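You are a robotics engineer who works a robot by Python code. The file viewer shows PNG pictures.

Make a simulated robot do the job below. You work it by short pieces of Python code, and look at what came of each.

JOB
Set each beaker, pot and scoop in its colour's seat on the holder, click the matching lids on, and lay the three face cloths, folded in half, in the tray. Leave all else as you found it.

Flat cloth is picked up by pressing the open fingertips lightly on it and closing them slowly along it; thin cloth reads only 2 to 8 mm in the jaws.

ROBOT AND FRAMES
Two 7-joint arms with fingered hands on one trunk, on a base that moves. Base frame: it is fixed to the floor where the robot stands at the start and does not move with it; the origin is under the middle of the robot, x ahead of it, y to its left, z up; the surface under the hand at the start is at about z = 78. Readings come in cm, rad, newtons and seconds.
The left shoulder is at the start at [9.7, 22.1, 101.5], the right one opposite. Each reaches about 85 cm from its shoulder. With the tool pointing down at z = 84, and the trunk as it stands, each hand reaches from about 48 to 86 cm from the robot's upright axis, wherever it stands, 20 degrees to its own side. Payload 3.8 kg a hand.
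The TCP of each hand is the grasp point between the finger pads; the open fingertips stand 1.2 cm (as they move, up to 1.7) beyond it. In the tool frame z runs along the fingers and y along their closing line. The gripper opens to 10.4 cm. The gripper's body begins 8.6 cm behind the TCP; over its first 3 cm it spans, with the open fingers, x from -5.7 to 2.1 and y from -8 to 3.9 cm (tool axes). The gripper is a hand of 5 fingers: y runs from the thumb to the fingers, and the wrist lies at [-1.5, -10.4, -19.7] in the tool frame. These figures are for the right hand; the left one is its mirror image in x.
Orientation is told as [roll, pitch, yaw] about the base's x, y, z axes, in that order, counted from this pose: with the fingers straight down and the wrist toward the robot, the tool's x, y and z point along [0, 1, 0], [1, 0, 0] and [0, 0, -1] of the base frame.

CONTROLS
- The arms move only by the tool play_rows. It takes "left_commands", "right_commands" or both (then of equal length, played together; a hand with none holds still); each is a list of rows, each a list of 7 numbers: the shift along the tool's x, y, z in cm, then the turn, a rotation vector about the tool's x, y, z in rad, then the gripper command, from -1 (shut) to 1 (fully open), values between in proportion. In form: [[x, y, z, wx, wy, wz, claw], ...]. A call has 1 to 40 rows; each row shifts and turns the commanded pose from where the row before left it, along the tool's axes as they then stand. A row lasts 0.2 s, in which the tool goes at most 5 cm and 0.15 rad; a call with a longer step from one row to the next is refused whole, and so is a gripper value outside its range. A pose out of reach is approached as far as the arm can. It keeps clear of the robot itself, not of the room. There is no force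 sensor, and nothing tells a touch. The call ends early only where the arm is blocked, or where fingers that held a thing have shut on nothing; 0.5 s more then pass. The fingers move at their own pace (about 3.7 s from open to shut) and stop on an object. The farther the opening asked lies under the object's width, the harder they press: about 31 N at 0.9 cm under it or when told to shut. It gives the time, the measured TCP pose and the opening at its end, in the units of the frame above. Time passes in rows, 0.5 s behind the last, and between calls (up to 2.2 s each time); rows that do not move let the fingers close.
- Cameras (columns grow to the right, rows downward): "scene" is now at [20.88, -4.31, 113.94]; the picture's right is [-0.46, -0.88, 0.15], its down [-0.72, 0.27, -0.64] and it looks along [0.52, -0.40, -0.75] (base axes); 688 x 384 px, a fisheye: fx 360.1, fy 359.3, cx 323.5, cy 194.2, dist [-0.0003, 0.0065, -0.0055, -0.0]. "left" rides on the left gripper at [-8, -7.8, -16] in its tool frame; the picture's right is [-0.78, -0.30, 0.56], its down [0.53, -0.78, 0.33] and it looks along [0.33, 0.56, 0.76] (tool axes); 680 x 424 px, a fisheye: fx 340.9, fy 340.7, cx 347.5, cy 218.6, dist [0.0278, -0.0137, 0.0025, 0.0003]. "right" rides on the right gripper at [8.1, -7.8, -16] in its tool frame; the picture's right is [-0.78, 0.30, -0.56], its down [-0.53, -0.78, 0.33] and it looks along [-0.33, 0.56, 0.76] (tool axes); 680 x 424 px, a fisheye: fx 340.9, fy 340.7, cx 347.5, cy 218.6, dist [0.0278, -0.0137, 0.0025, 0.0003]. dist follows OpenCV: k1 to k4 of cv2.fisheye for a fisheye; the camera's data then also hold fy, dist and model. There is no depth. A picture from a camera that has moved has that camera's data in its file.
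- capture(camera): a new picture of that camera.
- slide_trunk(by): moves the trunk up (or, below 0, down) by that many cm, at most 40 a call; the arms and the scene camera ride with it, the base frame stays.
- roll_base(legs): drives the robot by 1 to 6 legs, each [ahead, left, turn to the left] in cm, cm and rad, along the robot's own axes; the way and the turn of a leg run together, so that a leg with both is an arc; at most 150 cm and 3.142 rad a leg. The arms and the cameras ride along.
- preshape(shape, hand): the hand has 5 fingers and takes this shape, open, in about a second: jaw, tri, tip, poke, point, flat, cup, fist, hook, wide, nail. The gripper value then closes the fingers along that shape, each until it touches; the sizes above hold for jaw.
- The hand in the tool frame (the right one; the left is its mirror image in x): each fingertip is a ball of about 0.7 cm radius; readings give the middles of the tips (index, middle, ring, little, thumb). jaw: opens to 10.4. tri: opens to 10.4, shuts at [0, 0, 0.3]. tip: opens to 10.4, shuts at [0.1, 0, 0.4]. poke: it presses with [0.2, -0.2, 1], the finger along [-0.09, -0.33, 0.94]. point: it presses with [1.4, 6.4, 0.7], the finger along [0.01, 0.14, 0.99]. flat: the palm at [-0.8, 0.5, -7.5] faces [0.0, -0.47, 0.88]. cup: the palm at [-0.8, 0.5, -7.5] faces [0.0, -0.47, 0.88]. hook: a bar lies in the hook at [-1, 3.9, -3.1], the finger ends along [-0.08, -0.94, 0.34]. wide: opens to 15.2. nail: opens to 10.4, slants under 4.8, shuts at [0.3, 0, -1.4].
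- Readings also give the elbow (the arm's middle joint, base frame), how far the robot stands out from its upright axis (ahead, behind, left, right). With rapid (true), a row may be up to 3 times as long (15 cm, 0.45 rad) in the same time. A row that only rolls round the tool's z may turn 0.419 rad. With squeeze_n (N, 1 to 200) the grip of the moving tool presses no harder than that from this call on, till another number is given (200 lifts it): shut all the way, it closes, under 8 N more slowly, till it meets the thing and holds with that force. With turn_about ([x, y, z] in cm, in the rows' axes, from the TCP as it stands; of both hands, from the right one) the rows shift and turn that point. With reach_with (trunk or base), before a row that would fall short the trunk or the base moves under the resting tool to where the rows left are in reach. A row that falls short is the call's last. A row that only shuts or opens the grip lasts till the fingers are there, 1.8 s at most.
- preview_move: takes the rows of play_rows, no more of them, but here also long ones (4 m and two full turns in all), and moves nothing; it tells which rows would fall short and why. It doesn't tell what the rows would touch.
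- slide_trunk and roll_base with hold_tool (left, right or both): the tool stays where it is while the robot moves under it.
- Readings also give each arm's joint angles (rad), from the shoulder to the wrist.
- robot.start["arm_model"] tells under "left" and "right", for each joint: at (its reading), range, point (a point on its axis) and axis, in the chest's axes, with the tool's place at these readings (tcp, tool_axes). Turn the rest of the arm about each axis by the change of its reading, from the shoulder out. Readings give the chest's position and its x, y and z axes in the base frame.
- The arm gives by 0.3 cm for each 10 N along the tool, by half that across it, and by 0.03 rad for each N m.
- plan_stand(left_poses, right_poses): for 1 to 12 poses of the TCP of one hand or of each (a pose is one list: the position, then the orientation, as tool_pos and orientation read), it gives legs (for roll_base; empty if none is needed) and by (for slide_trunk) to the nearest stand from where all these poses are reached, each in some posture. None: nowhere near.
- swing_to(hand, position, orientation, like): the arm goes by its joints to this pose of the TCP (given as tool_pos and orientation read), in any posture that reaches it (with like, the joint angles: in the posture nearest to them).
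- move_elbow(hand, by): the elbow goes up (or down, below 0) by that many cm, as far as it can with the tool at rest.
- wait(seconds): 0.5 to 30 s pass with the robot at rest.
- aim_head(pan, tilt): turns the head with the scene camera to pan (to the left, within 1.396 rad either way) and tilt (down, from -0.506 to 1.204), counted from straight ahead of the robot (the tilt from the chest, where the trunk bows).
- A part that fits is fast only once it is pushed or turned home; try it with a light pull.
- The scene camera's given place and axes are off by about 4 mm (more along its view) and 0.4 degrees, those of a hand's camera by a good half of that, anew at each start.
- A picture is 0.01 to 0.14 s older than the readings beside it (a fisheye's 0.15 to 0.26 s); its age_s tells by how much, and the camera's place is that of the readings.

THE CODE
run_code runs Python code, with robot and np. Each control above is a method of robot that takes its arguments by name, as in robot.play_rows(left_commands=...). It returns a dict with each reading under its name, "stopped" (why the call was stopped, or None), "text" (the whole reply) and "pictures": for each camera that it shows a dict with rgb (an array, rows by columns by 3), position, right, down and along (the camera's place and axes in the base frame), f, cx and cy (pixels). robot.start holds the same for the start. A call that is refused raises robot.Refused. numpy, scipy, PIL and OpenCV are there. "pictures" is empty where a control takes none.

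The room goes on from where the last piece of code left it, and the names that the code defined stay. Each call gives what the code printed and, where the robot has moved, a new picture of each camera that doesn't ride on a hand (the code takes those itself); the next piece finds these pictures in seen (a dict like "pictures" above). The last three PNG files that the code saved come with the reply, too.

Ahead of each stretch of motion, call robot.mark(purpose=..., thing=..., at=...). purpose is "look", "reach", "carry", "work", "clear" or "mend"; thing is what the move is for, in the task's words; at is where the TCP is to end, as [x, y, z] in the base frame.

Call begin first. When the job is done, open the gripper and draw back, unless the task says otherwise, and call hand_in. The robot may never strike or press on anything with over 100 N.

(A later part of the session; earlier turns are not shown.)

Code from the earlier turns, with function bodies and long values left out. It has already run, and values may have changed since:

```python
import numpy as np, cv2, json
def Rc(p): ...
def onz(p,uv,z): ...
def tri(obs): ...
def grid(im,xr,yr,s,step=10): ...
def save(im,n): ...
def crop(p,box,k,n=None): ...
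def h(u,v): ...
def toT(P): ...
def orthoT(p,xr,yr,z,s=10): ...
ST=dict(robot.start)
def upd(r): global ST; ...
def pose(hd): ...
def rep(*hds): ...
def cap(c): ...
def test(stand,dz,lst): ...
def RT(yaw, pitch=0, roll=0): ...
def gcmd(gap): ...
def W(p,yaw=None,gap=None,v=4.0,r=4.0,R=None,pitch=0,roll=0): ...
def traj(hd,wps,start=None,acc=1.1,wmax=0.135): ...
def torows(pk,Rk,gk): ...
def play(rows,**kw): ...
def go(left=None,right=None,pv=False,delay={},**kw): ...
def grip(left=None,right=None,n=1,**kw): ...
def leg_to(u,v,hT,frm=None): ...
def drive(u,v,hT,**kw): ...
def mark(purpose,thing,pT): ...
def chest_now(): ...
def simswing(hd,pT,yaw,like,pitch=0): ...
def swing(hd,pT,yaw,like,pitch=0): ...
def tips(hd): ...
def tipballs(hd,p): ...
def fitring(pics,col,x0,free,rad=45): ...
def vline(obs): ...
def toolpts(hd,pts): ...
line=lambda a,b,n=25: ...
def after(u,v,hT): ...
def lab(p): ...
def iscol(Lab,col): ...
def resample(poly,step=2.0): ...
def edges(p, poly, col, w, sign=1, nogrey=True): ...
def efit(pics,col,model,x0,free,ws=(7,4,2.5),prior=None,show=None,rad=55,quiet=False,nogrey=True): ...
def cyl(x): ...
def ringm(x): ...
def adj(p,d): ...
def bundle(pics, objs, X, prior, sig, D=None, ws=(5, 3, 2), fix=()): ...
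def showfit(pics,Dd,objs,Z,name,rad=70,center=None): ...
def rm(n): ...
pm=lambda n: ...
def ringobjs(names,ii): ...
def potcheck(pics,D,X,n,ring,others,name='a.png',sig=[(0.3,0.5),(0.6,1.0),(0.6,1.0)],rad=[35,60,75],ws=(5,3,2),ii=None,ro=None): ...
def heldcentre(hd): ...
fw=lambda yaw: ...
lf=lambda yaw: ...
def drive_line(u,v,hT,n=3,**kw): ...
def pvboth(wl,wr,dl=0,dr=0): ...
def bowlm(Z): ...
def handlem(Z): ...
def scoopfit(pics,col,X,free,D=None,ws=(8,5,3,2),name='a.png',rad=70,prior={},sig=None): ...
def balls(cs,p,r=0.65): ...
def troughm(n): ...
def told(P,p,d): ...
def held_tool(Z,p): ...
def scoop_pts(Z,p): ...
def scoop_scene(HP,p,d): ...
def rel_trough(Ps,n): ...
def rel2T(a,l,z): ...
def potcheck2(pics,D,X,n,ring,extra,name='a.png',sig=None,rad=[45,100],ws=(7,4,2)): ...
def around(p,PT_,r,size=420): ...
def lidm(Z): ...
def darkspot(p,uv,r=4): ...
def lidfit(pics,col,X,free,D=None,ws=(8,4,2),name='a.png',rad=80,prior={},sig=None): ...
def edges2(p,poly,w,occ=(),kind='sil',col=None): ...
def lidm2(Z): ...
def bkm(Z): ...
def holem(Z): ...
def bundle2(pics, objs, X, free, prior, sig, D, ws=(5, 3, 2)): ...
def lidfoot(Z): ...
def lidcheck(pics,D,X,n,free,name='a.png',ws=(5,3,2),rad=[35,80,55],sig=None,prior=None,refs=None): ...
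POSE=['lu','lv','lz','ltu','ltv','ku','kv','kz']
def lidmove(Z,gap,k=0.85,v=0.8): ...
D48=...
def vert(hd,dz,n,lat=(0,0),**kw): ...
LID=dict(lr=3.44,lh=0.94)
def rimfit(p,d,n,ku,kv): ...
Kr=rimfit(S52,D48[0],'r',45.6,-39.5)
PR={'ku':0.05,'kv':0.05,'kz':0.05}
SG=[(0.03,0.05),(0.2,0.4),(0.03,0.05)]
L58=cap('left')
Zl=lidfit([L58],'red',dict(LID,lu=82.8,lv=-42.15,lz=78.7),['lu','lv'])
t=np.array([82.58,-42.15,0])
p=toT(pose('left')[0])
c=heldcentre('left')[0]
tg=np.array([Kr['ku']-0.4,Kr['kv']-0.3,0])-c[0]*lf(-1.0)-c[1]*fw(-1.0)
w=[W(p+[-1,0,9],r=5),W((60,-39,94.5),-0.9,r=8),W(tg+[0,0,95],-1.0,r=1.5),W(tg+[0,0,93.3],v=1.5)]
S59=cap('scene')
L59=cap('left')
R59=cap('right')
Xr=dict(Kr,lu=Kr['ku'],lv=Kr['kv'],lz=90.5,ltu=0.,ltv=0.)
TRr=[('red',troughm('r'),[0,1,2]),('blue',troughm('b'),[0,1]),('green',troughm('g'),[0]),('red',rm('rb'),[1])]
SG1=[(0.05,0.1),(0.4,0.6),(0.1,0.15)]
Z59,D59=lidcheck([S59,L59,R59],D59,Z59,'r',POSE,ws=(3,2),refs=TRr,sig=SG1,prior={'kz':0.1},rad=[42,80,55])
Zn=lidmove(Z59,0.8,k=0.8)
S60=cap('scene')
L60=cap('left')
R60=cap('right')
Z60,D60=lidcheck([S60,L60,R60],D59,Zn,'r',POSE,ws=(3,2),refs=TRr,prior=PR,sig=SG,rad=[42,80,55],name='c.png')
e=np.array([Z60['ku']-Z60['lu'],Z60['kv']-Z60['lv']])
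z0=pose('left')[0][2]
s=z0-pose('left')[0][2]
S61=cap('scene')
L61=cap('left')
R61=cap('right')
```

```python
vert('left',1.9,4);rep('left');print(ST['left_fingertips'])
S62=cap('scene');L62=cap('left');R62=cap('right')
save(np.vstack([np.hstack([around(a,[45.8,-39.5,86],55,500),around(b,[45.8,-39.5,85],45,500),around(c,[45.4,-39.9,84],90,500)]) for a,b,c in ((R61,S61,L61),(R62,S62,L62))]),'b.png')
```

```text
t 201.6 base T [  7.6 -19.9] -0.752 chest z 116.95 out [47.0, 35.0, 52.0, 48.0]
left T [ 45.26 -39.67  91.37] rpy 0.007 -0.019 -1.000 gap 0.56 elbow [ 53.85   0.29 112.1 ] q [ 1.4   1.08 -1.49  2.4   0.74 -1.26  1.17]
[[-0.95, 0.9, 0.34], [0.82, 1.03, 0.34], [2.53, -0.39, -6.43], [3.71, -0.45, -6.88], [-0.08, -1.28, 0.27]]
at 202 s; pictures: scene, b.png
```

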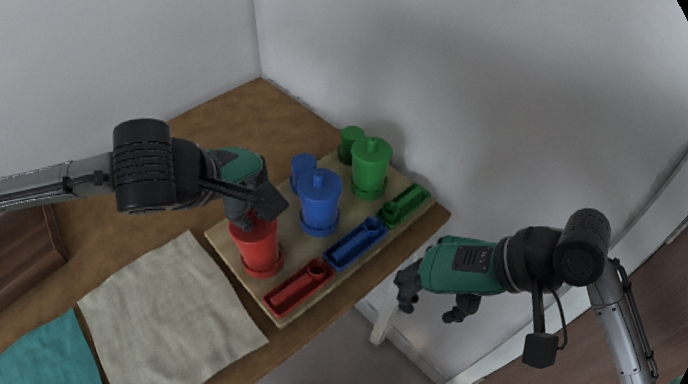

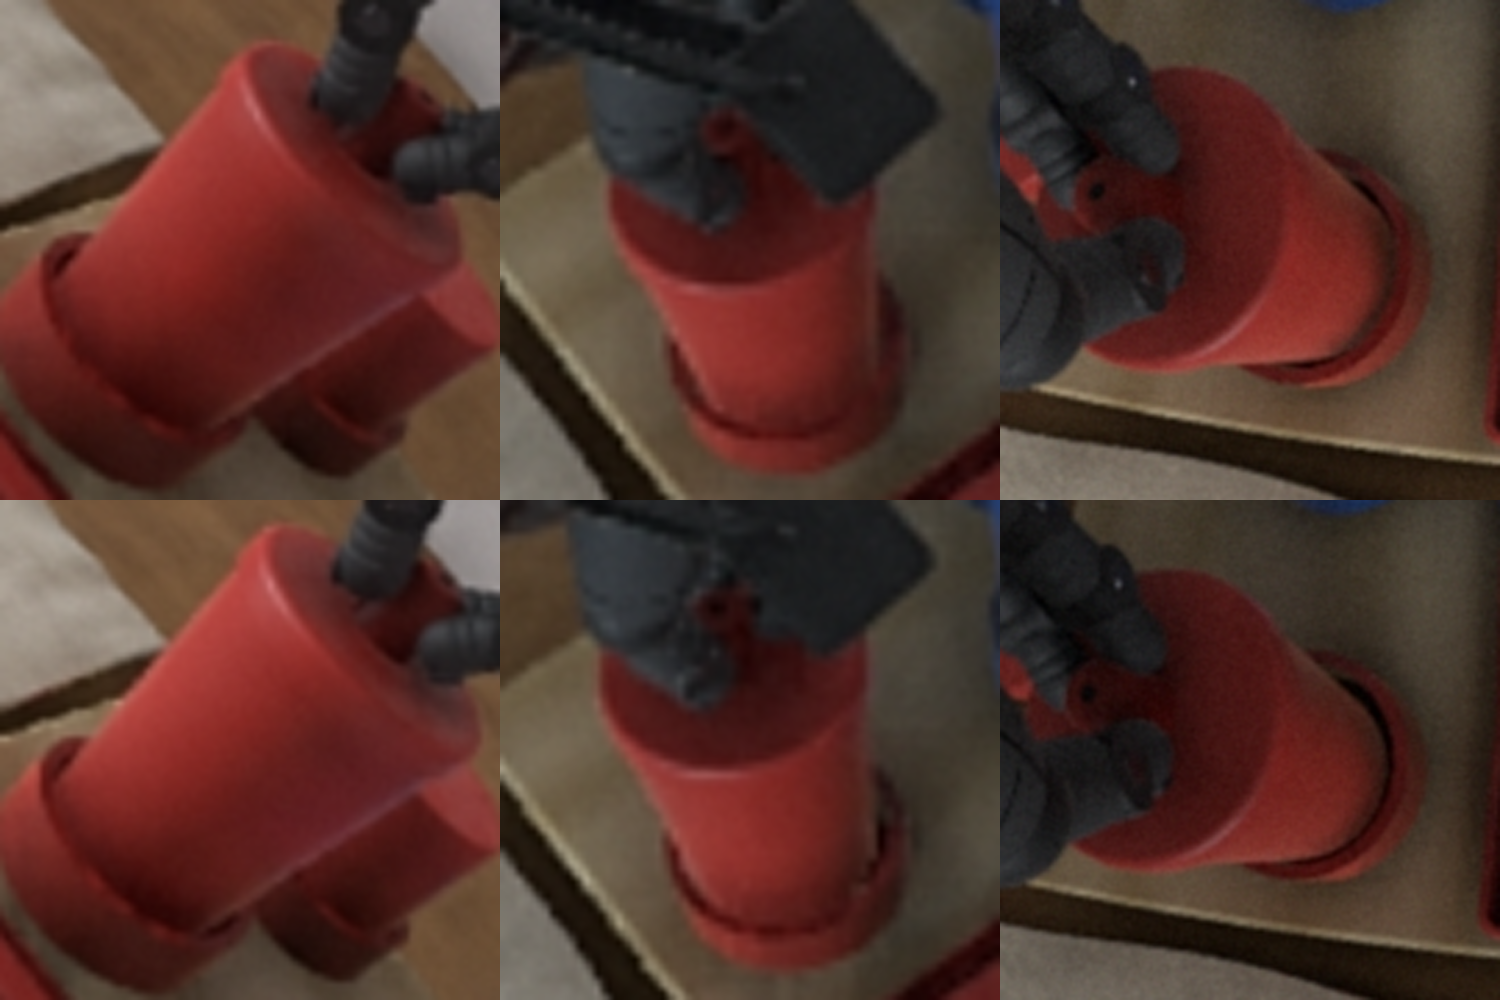

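```python
vert('left',-0.72,2);rep('left')
mark('clear','red lid',(48,-38,95))
grip(left=3.6)
p=toT(pose('left')[0])
go(left=[W(p+[0,0,3.5],r=1.5),W(p+[3,1,5],-1.0,5.0)])
S63=cap('scene');R63=cap('right')
mark('reach','teal face cloth',(46.7,6.2,88))
drive_line(6.0,6.3,0,2);upd(robot.aim_head(pan=0,tilt=0.72));rep()
S64=cap('scene');L64=cap('left');R64=cap('right')
crop(S63,(180,100,470,340),4,'a.png');crop(S64,(0,0,688,384),2,'b.png');
```

```text
t 202.3 base T [  7.6  -19.89] -0.752 chest z 116.96 out [47.0, 35.0, 52.0, 48.0]
left T [ 45.33 -39.74  90.77] rpy 0.005 -0.021 -0.998 gap 0.63 elbow [ 53.77   0.26 111.8 ] q [ 1.39  1.08 -1.49  2.4   0.72 -1.25  1.18]
legs [[-7.72, 10.7, 0.38], [-3.25, 12.79, 0.38]] took 3.3
t 209.9 base T [5.45 6.21] 0.013 chest z 117.05 out [50.0, 38.0, 54.0, 48.0]
left T [48.11 20.91 95.67] rpy -0.001 -0.002 -0.235 gap 4.72 elbow [ 23.38  54.19 114.31] q [ 1.5   1.17 -1.41  2.38  0.96 -1.25  1.03]
right T [36.9  -5.84 86.26] rpy 0.000 0.000 1.164 gap 3.66 elbow [  9.46 -33.62  93.21] q [-0.04  0.67 -0.14  2.47  0.99 -1.45 -0.43]
at 210 s; pictures: scene, a.png, b.png
```

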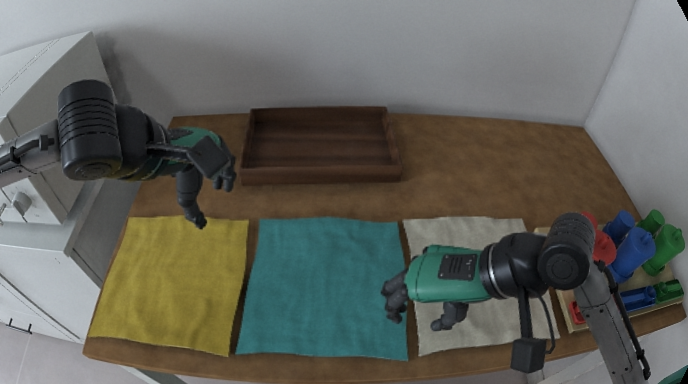

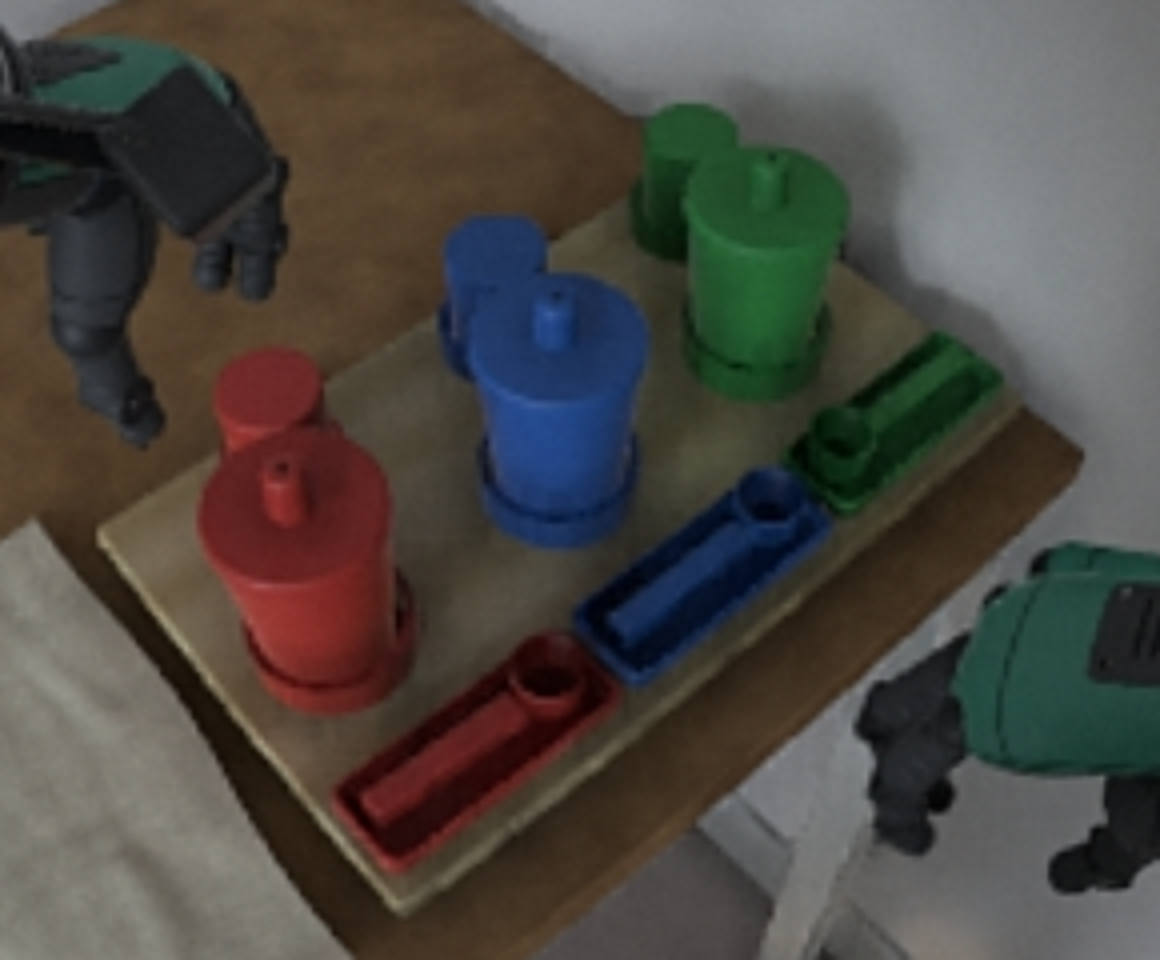

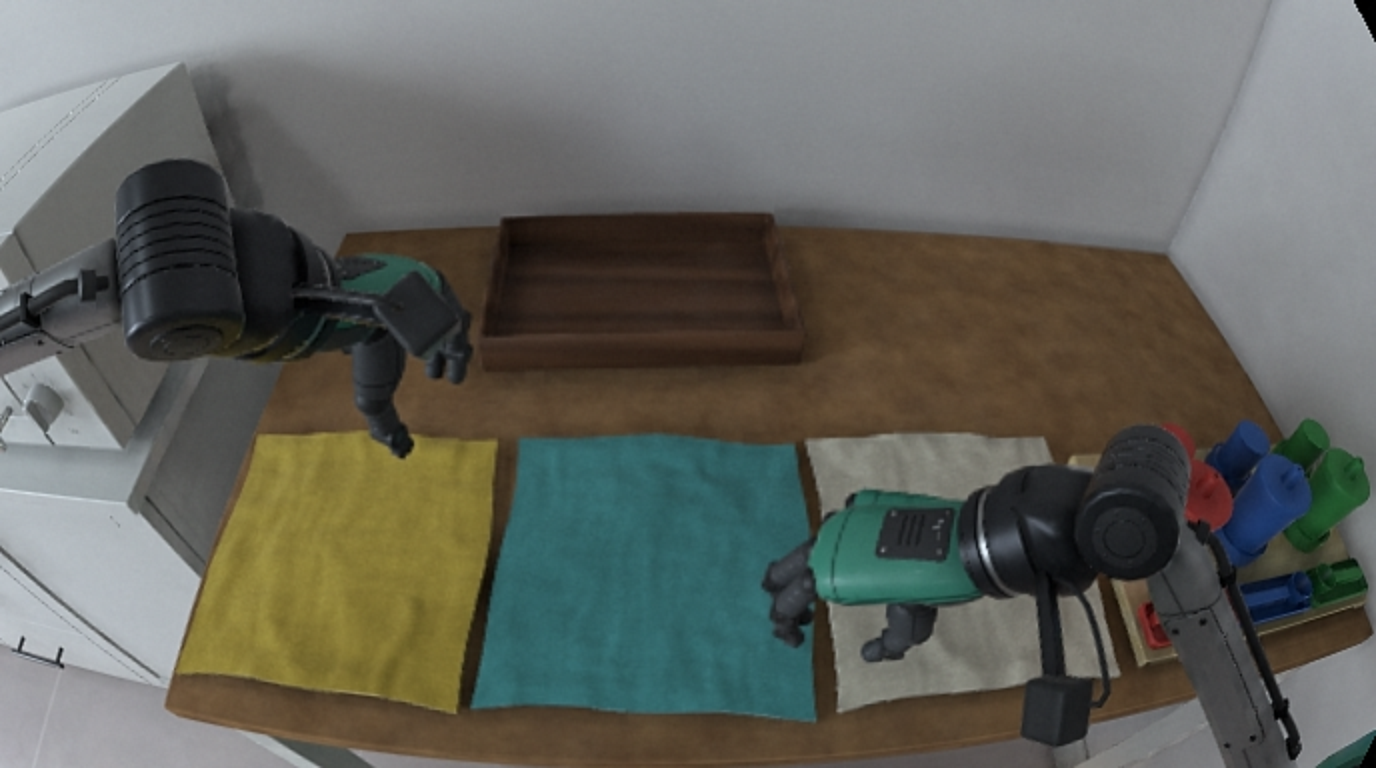

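```python
xr=(28,96);yr=(-38,50)
save(grid(orthoT(S64,xr,yr,78.3,16),xr,yr,16,10),'a.png')
print('rim',toT(onz(S64,[h(481,336),h(803,330),h(773,213),h(500,217)],82.3)))
print('foot',toT(onz(S64,[h(484,369),h(801,363)],78)))
print('inner floor',toT(onz(S64,[h(511,245),h(762,241)],78.6)))
print('teal',toT(onz(S64,[h(519,437),h(795,445),h(816,721),h(471,708),h(655,434),h(640,711),h(498,560),h(812,560)],78.3)))
crop(S64,(225,90,420,200),7,'b.png');
```

```text
rim [[68.16 23.01 82.3 ]
 [69.37 -8.18 82.3 ]
 [89.5  -7.58 82.3 ]
 [88.4  24.48 82.3 ]]
foot [[67.83 23.37 78.  ]
 [69.05 -8.6  78.  ]]
inner floor [[87.77 23.51 78.6 ]
 [88.84 -6.57 78.6 ]]
teal [[59.01 18.56 78.3 ]
 [58.37 -6.6  78.3 ]
 [32.88 -5.71 78.3 ]
 [33.54 19.4  78.3 ]
 [59.57  6.14 78.3 ]
 [33.94  7.04 78.3 ]
 [46.23 18.8  78.3 ]
 [46.5  -6.73 78.3 ]]
at 210 s; pictures: a.png, b.png
```

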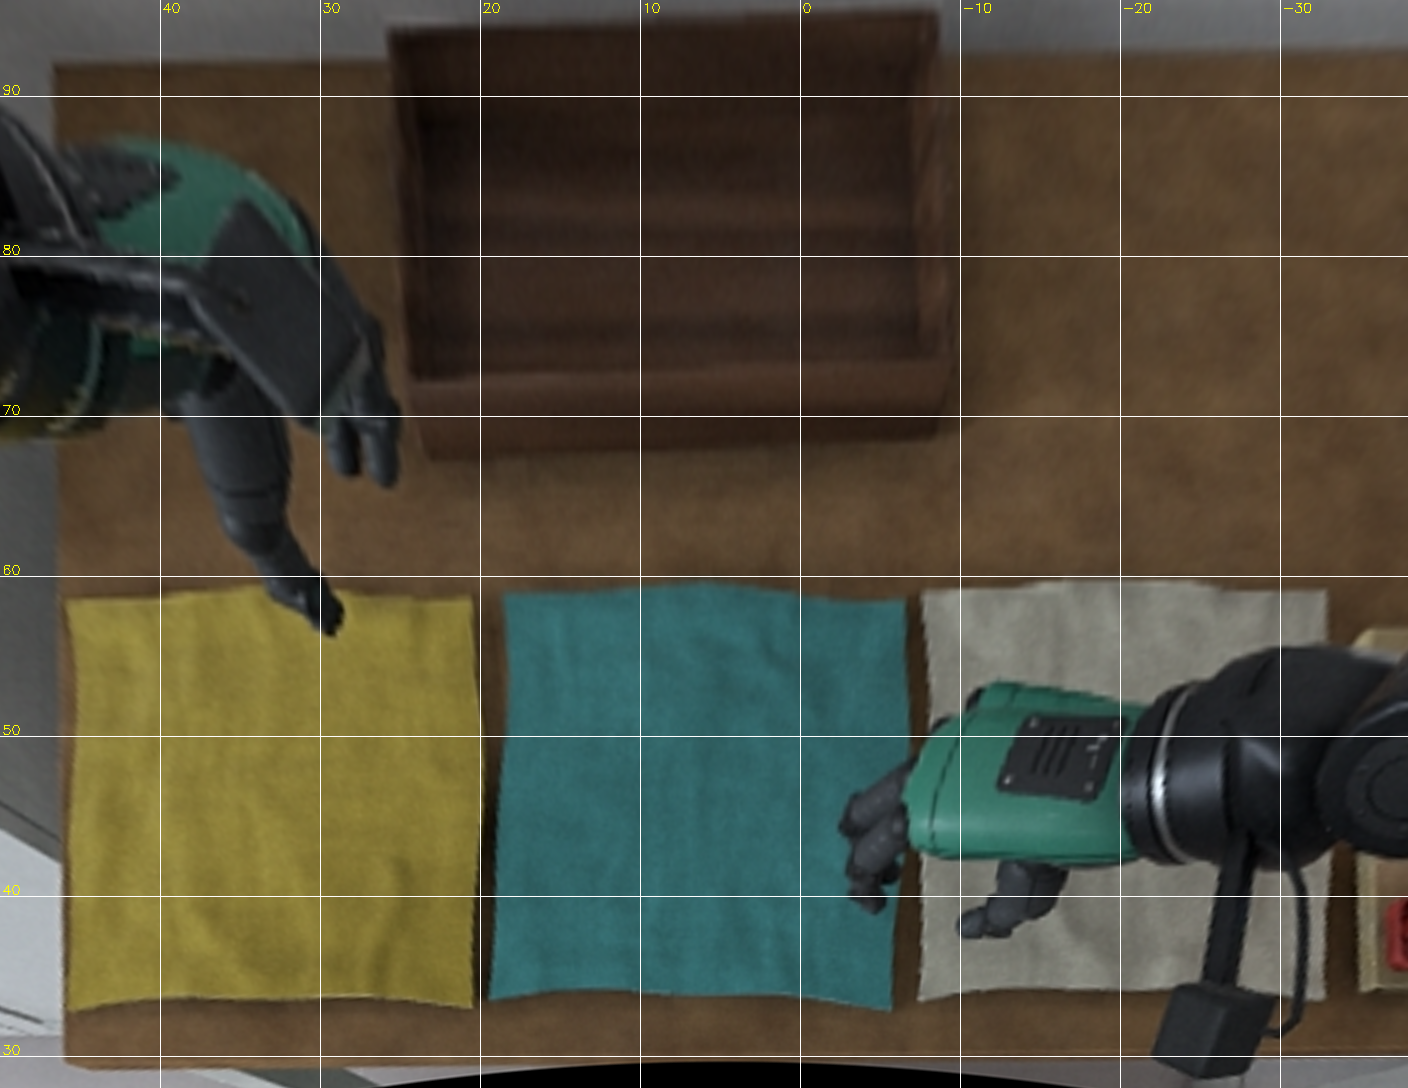

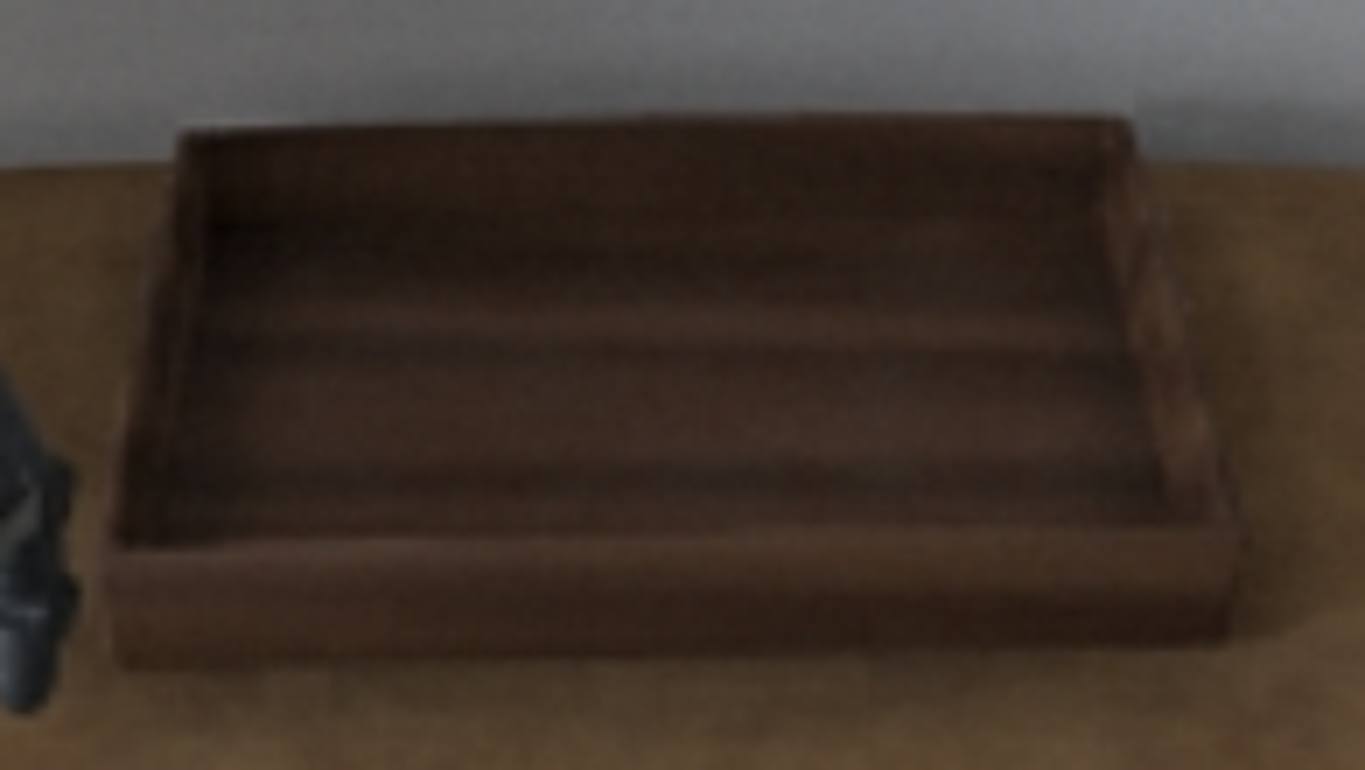

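```python
mark('reach','teal face cloth',(46.1,16.2,79.9))
wl=[W((46.1,16.2,87),-0.15,5.2,r=3),W((46.1,16.2,83.5),v=2.5)];wr=[W((44,-4.3,86),0.35,5.2,r=3),W((45.85,-3.9,83.5),0.15,v=2.5)]
if pvboth(wl,wr):
    go(left=wl,right=wr);rep()
    L65=cap('left');R65=cap('right');S65=cap('scene')
    xr=(30,64);yr=(-12,24)
    def om(p,z,hd):
        im=grid(orthoT(p,xr,yr,z,20),xr,yr,20,5)
        for c in tips(hd)[[0,1,4]]: cv2.circle(im,(int((yr[1]-c[1])*20),int((xr[1]-c[0])*20)),14,(255,255,0),1)
        return im
    save(np.hstack([om(L65,78.7,'left'),om(R65,79.2,'right')]),'a.png')
```

```text
11 ['every row is in reach']
t 212.6 base T [5.45 6.21] 0.013 chest z 117.1 out [48.0, 38.0, 50.0, 37.0]
left T [46.08 16.23 83.49] rpy -0.002 0.002 -0.153 gap 5.08 elbow [ 26.89  50.59 108.39] q [ 1.26  0.95 -1.61  2.3   0.49 -1.26  1.35]
right T [45.8  -3.86 83.47] rpy 0.004 0.002 0.154 gap 4.92 elbow [ 11.75 -24.09  88.5 ] q [ 0.08  0.33 -0.43  2.33  0.04 -1.54  0.42]
at 213 s; pictures: scene, a.png
```

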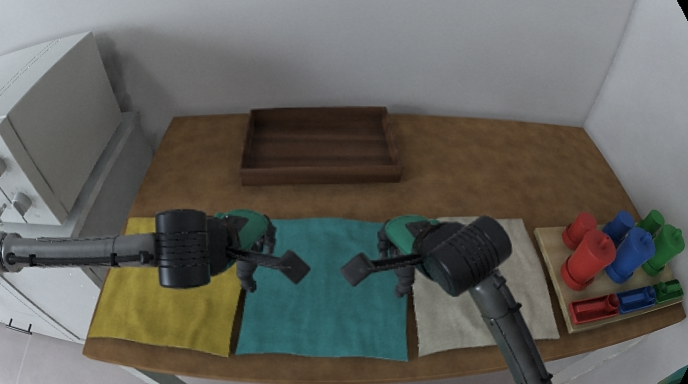

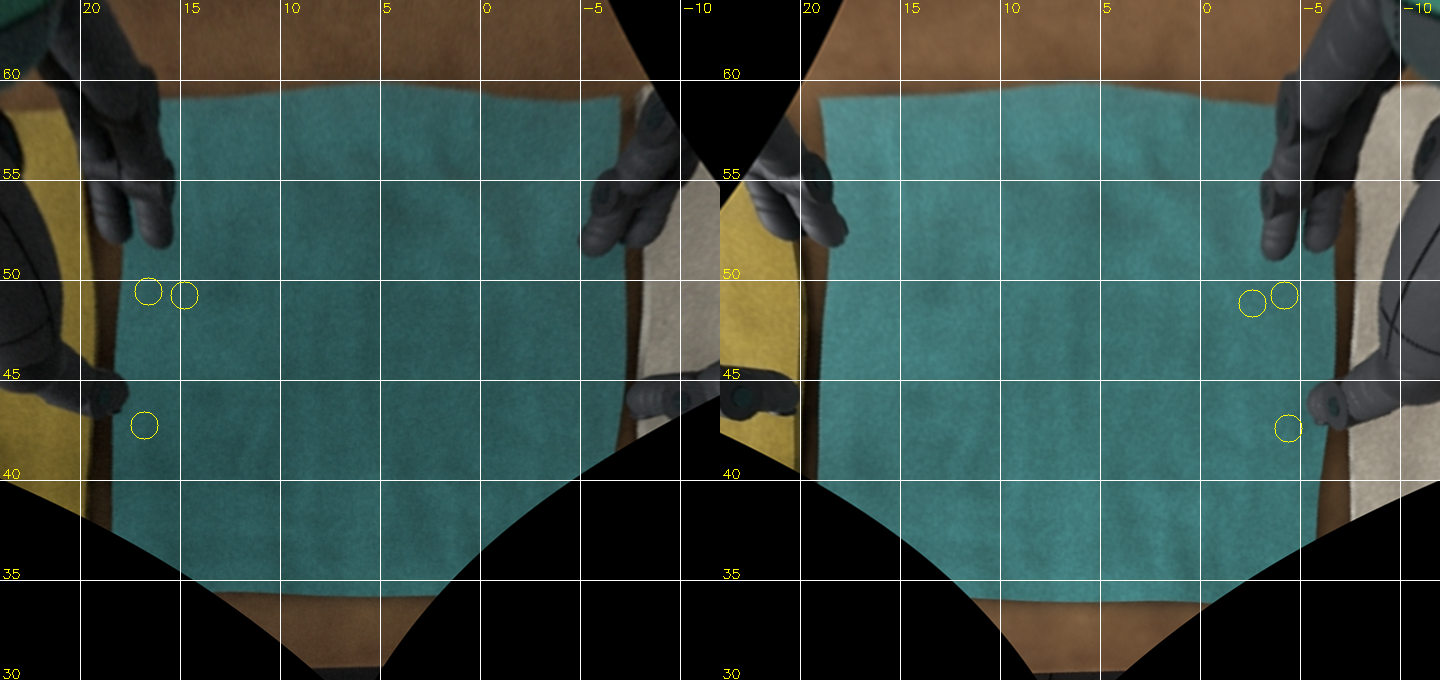

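```python
go(left=[W((46.7,16.0,81.3),v=1.2,r=0.5),W((46.7,16.0,79.8),v=0.6)],right=[W((46.35,-4.3,81.3),v=1.2,r=0.5),W((46.35,-4.3,79.85),v=0.6)]);rep()
print(ST['left_fingertips'],ST['right_fingertips'])
L66=cap('left');R66=cap('right')
save(np.hstack([crop(L66,(240,170,460,400),3),crop(R66,(230,170,450,400),3)]),'a.png')
```

```text
t 214.1 base T [5.45 6.21] 0.013 chest z 117.09 out [48.0, 38.0, 49.0, 38.0]
left T [46.73 16.03 79.89] rpy -0.004 0.002 -0.153 gap 5.08 elbow [ 27.04  49.75 106.8 ] q [ 1.19  0.91 -1.64  2.21  0.41 -1.2   1.37]
right T [46.41 -4.33 80.02] rpy 0.003 0.000 0.155 gap 4.95 elbow [ 10.59 -24.65  88.59] q [ 0.04  0.35 -0.43  2.25  0.03 -1.41  0.42]
[[-0.95, 3.32, 0.45], [0.85, 3.27, 0.47], [2.5, -0.78, -5.56], [3.53, -0.79, -6.17], [0.04, -3.4, 0.33]] [[0.75, 3.17, 0.35], [-0.92, 3.31, 0.35], [-2.51, -0.65, -5.49], [-3.63, -0.86, -6.27], [0.02, -3.33, 0.37]]
at 214 s; pictures: scene, a.png
```

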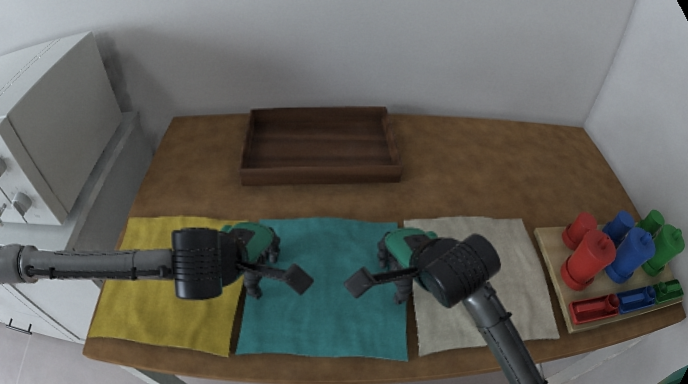

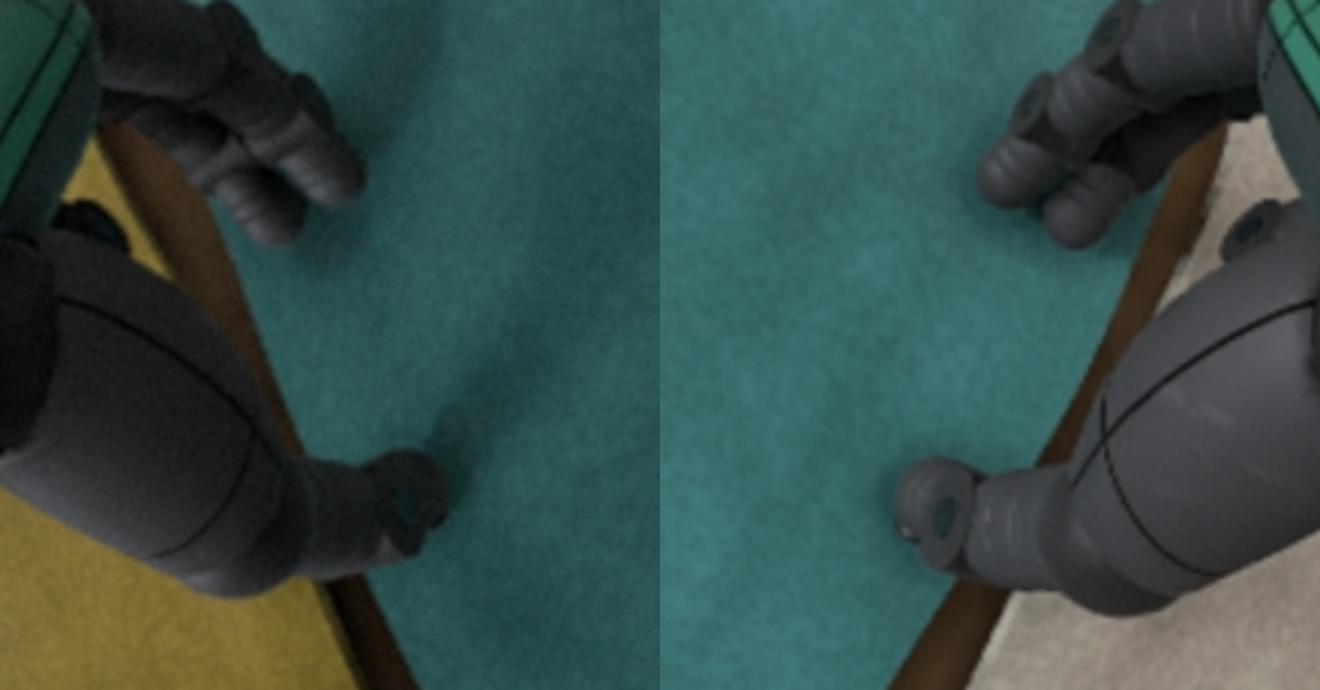

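```python
def pinch(hds,dz,g0=5.2,sq=15):
    gs=list(np.arange(g0-0.36,1.45,-0.36));rows={}
    for hd in hds:
        rows[hd]=[[0,0,dz[hd],0,0,0,gcmd(g0)]]+[[0,0,1e-3*(-1)**i,0,0,0,gcmd(g)] for i,g in enumerate(gs)]+[[0,0,0,0,0,0,-1.0]]*2
    r=play(rows,squeeze_n=sq);rep(*hds)
    for hd in hds: print(ST[hd+'_fingertips'])
mark('work','teal face cloth',(46.7,16.0,79.8))
pinch(['left','right'],{'left':0.17,'right':0.1})
L67=cap('left');R67=cap('right');S67=cap('scene')
save(np.hstack([crop(L67,(200,120,560,424),2),crop(R67,(130,120,490,424),2)]),'a.png');crop(S67,(200,180,460,384),5,'b.png');
```

```text
t 218.2 base T [5.45 6.21] 0.013 chest z 117.09 out [47.0, 38.0, 49.0, 38.0]
left T [46.75 15.93 79.75] rpy -0.004 0.000 -0.151 gap 1.32 elbow [ 27.05  49.77 106.7 ] q [ 1.19  0.91 -1.64  2.21  0.4  -1.2   1.37]
right T [46.45 -4.27 80.02] rpy 0.003 -0.001 0.155 gap 1.25 elbow [ 10.59 -24.65  88.59] q [ 0.04  0.35 -0.43  2.25  0.03 -1.41  0.42]
[[-0.85, 1.07, 0.34], [0.96, 1.23, 0.21], [2.46, -0.47, -6.59], [3.7, -0.46, -7.0], [-0.09, -0.75, 0.13]]
[[0.95, 1.21, 0.31], [-0.85, 1.29, 0.23], [-2.49, -0.43, -6.55], [-3.69, -0.61, -7.01], [0.3, -0.8, 0.03]]
at 218 s; pictures: scene, a.png, b.png
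```

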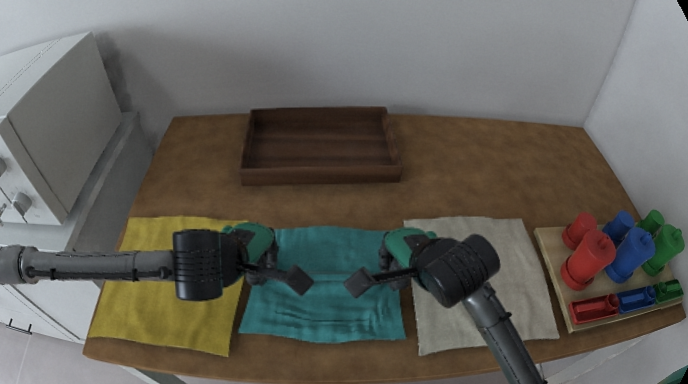

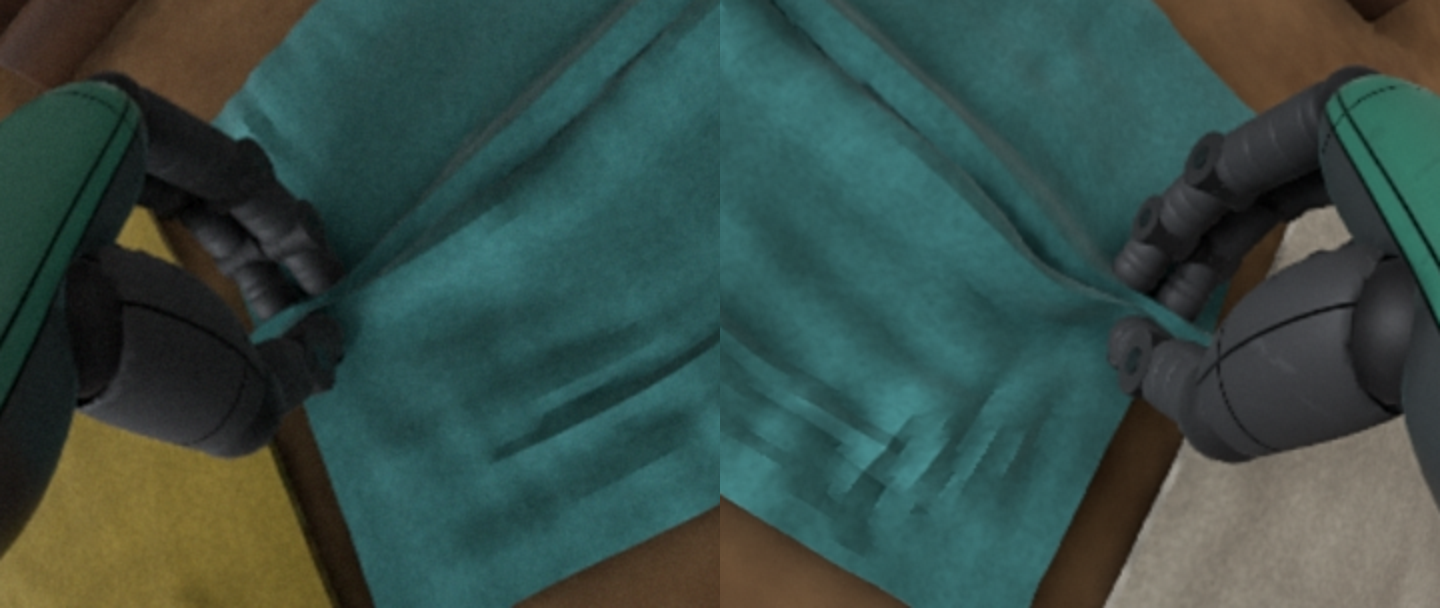

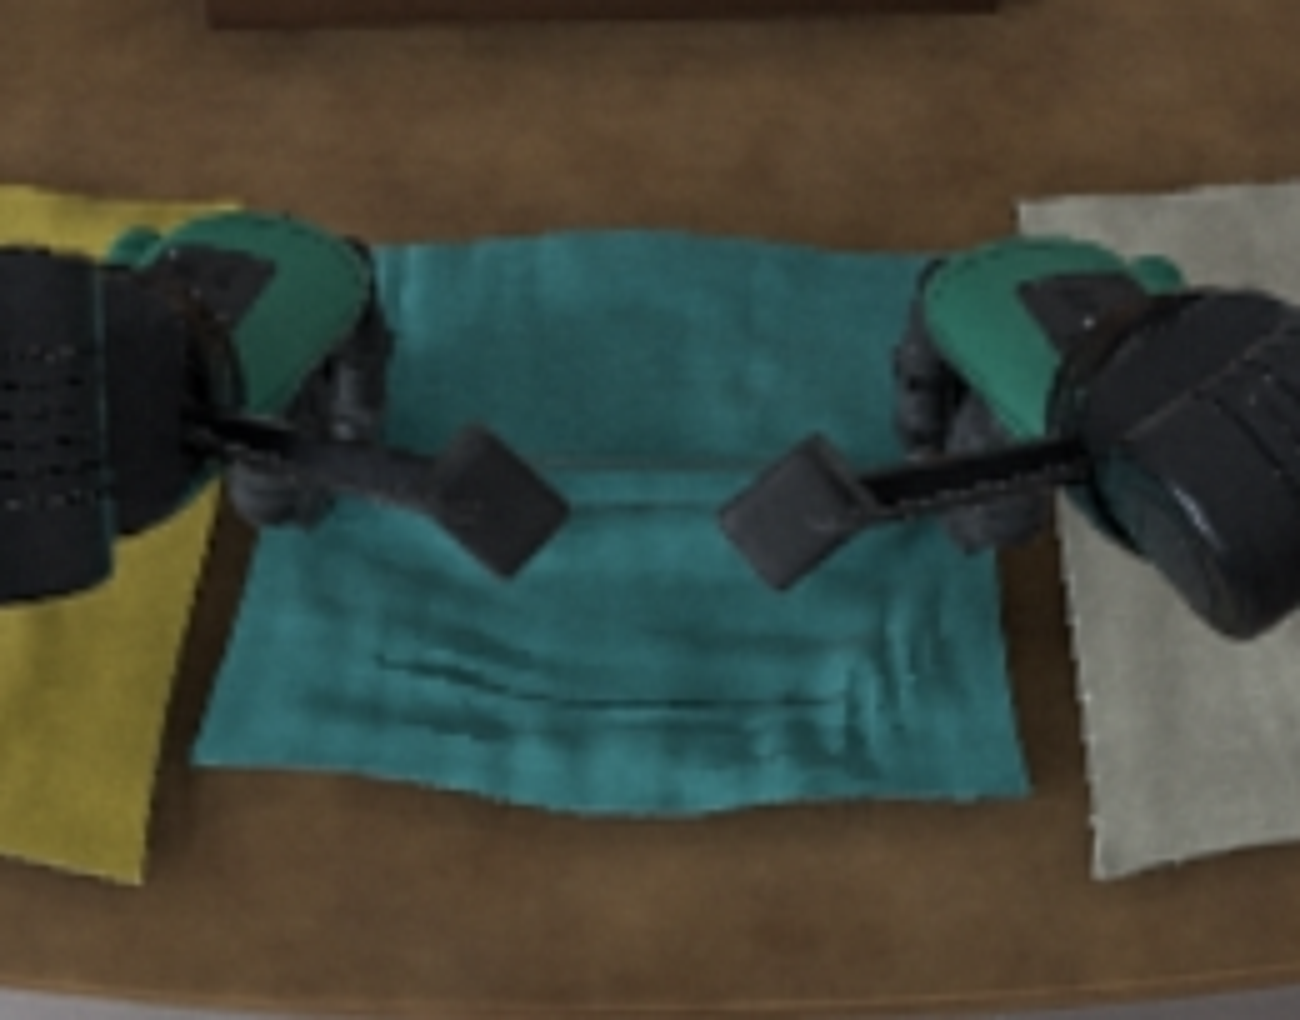

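```python
print('edges',toT(onz(S67,[(200+193/5,180+765/5),(200+1028/5,180+795/5),(200+660/5,180+817/5),(200+630/5,180+230/5),(200+380/5,180+246/5),(200+920/5,180+256/5)],78.3)))
pl=toT(pose('left')[0]);pr=toT(pose('right')[0])
mark('carry','teal face cloth',(52,16,96.5))
wl=[W(pl+[0,0,3],v=1.2,r=0),W(pl+[0,0.15,14],v=2.2,r=3),W([pl[0]+5,pl[1]+0.15,96.5],v=2.2)]
wr=[W(pr+[0,0,3],v=1.2,r=0),W(pr+[0,-0.15,14],v=2.2,r=3),W([pr[0]+5,pr[1]-0.15,96.75],v=2.2)]
if pvboth(wl,wr):
    go(left=wl,right=wr);rep();print(ST['left_fingertips'],ST['right_fingertips'])
    L68=cap('left');R68=cap('right');S68=cap('scene')
    save(np.hstack([crop(L68,(280,60,680,424),2),crop(R68,(0,60,400,424),2)]),'a.png');crop(S68,(170,100,490,330),4,'b.png')
```

```text
edges [[36.93 19.31 78.3 ]
 [36.28 -5.69 78.3 ]
 [35.84  5.29 78.3 ]
 [57.54  6.35 78.3 ]
 [56.67 15.25 78.3 ]
 [56.44 -3.98 78.3 ]]
12 ['every row is in reach']
t 221.1 base T [5.45 6.21] 0.013 chest z 117.03 out [52.0, 38.0, 49.0, 34.0]
left T [51.71 15.99 96.48] rpy -0.002 -0.002 -0.150 gap 0.89 elbow [ 29.6   49.55 113.3 ] q [ 1.5   0.9  -1.39  2.21  0.91 -1.4   1.16]
right T [51.45 -4.37 96.59] rpy 0.000 0.003 0.158 gap 1.12 elbow [ 24.73 -21.54  91.68] q [ 0.55  0.24 -0.37  2.25  0.24 -1.92  0.38]
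[[-0.89, 1.03, 0.36], [1.01, 1.09, 0.32], [2.46, -0.47, -6.59], [3.7, -0.46, -7.0], [-0.09, -0.75, 0.13]] [[0.82, 1.21, 0.43], [-0.74, 1.03, 0.31], [-2.54, -0.38, -6.59], [-3.69, -0.58, -7.1], [0.3, -0.8, 0.03]]
at 222 s; pictures: scene, a.png, b.png
```

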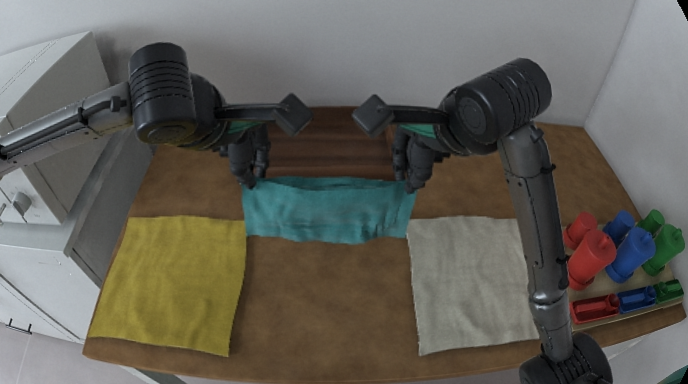

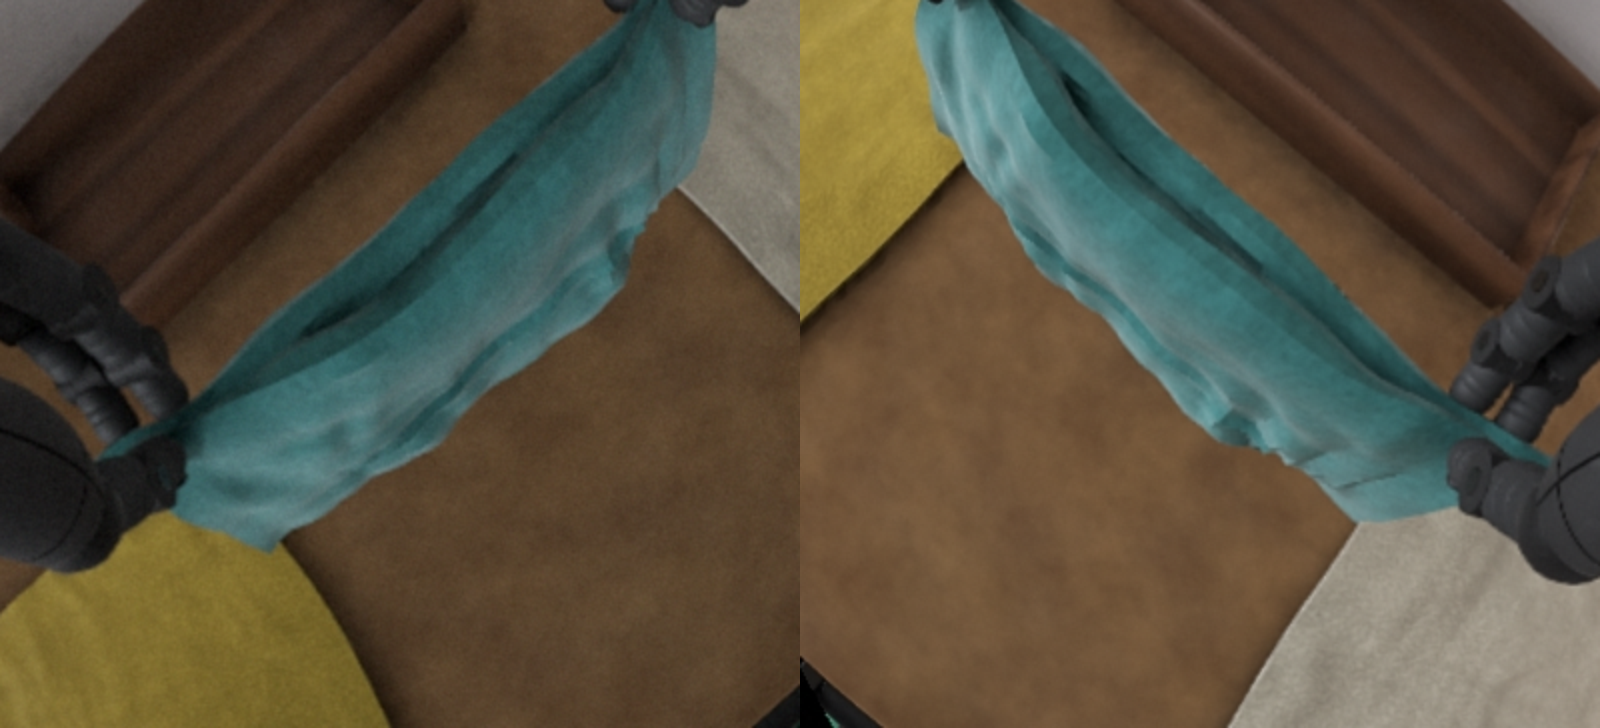

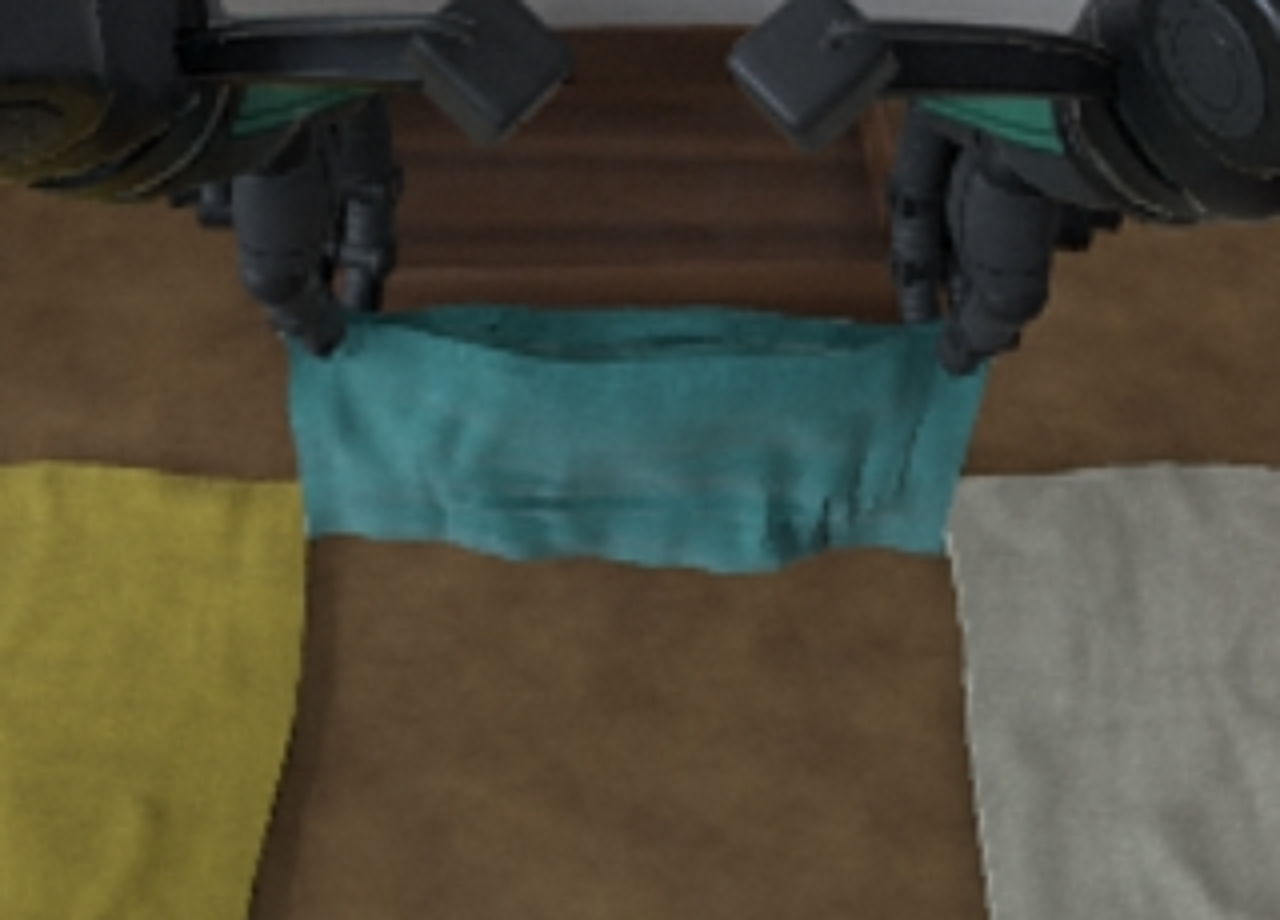

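```python
def triT(obs):
    X,e=tri(obs);print(toT(X),[list(a) for a in e]);return toT(X)
La=adj(L68,[-0.3,0.55,-0.35,0,0,0]);Ra=adj(R68,[-0.3,0,-0.8,0,0,0])
triT([(La,(280+272/2,60+550/2)),(S68,(170+308/4,100+533/4))])
triT([(Ra,(560/2,60+520/2)),(S68,(170+945/4,100+553/4))])
triT([(Ra,(425/2,60+440/2)),(La,(280+628/2,60+280/2)),(S68,(170+765/4,100+571/4))])
print('near lip',triT([(Ra,(330/2,60+175/2)),(S68,(170+590/4,100+361/4))]))
crop(L68,(290,90,640,350),4,'a.png');
```

```text
[49.09 17.79 87.39] [[np.float64(-1.0), np.float64(0.4)], [np.float64(0.5), np.float64(0.2)]]
[50.72 -6.1  84.14] [[np.float64(1.1), np.float64(0.6)], [np.float64(-0.7), np.float64(0.2)]]
[48.93  0.85 85.98] [[np.float64(-3.7), np.float64(3.5)], [np.float64(-4.0), np.float64(0.1)], [np.float64(2.0), np.float64(-1.3)]]
[50.05  7.52 95.93] [[np.float64(0.1), np.float64(1.7)], [np.float64(-0.5), np.float64(-0.5)]]
near lip [50.05  7.52 95.93]
at 222 s; pictures: a.png
```

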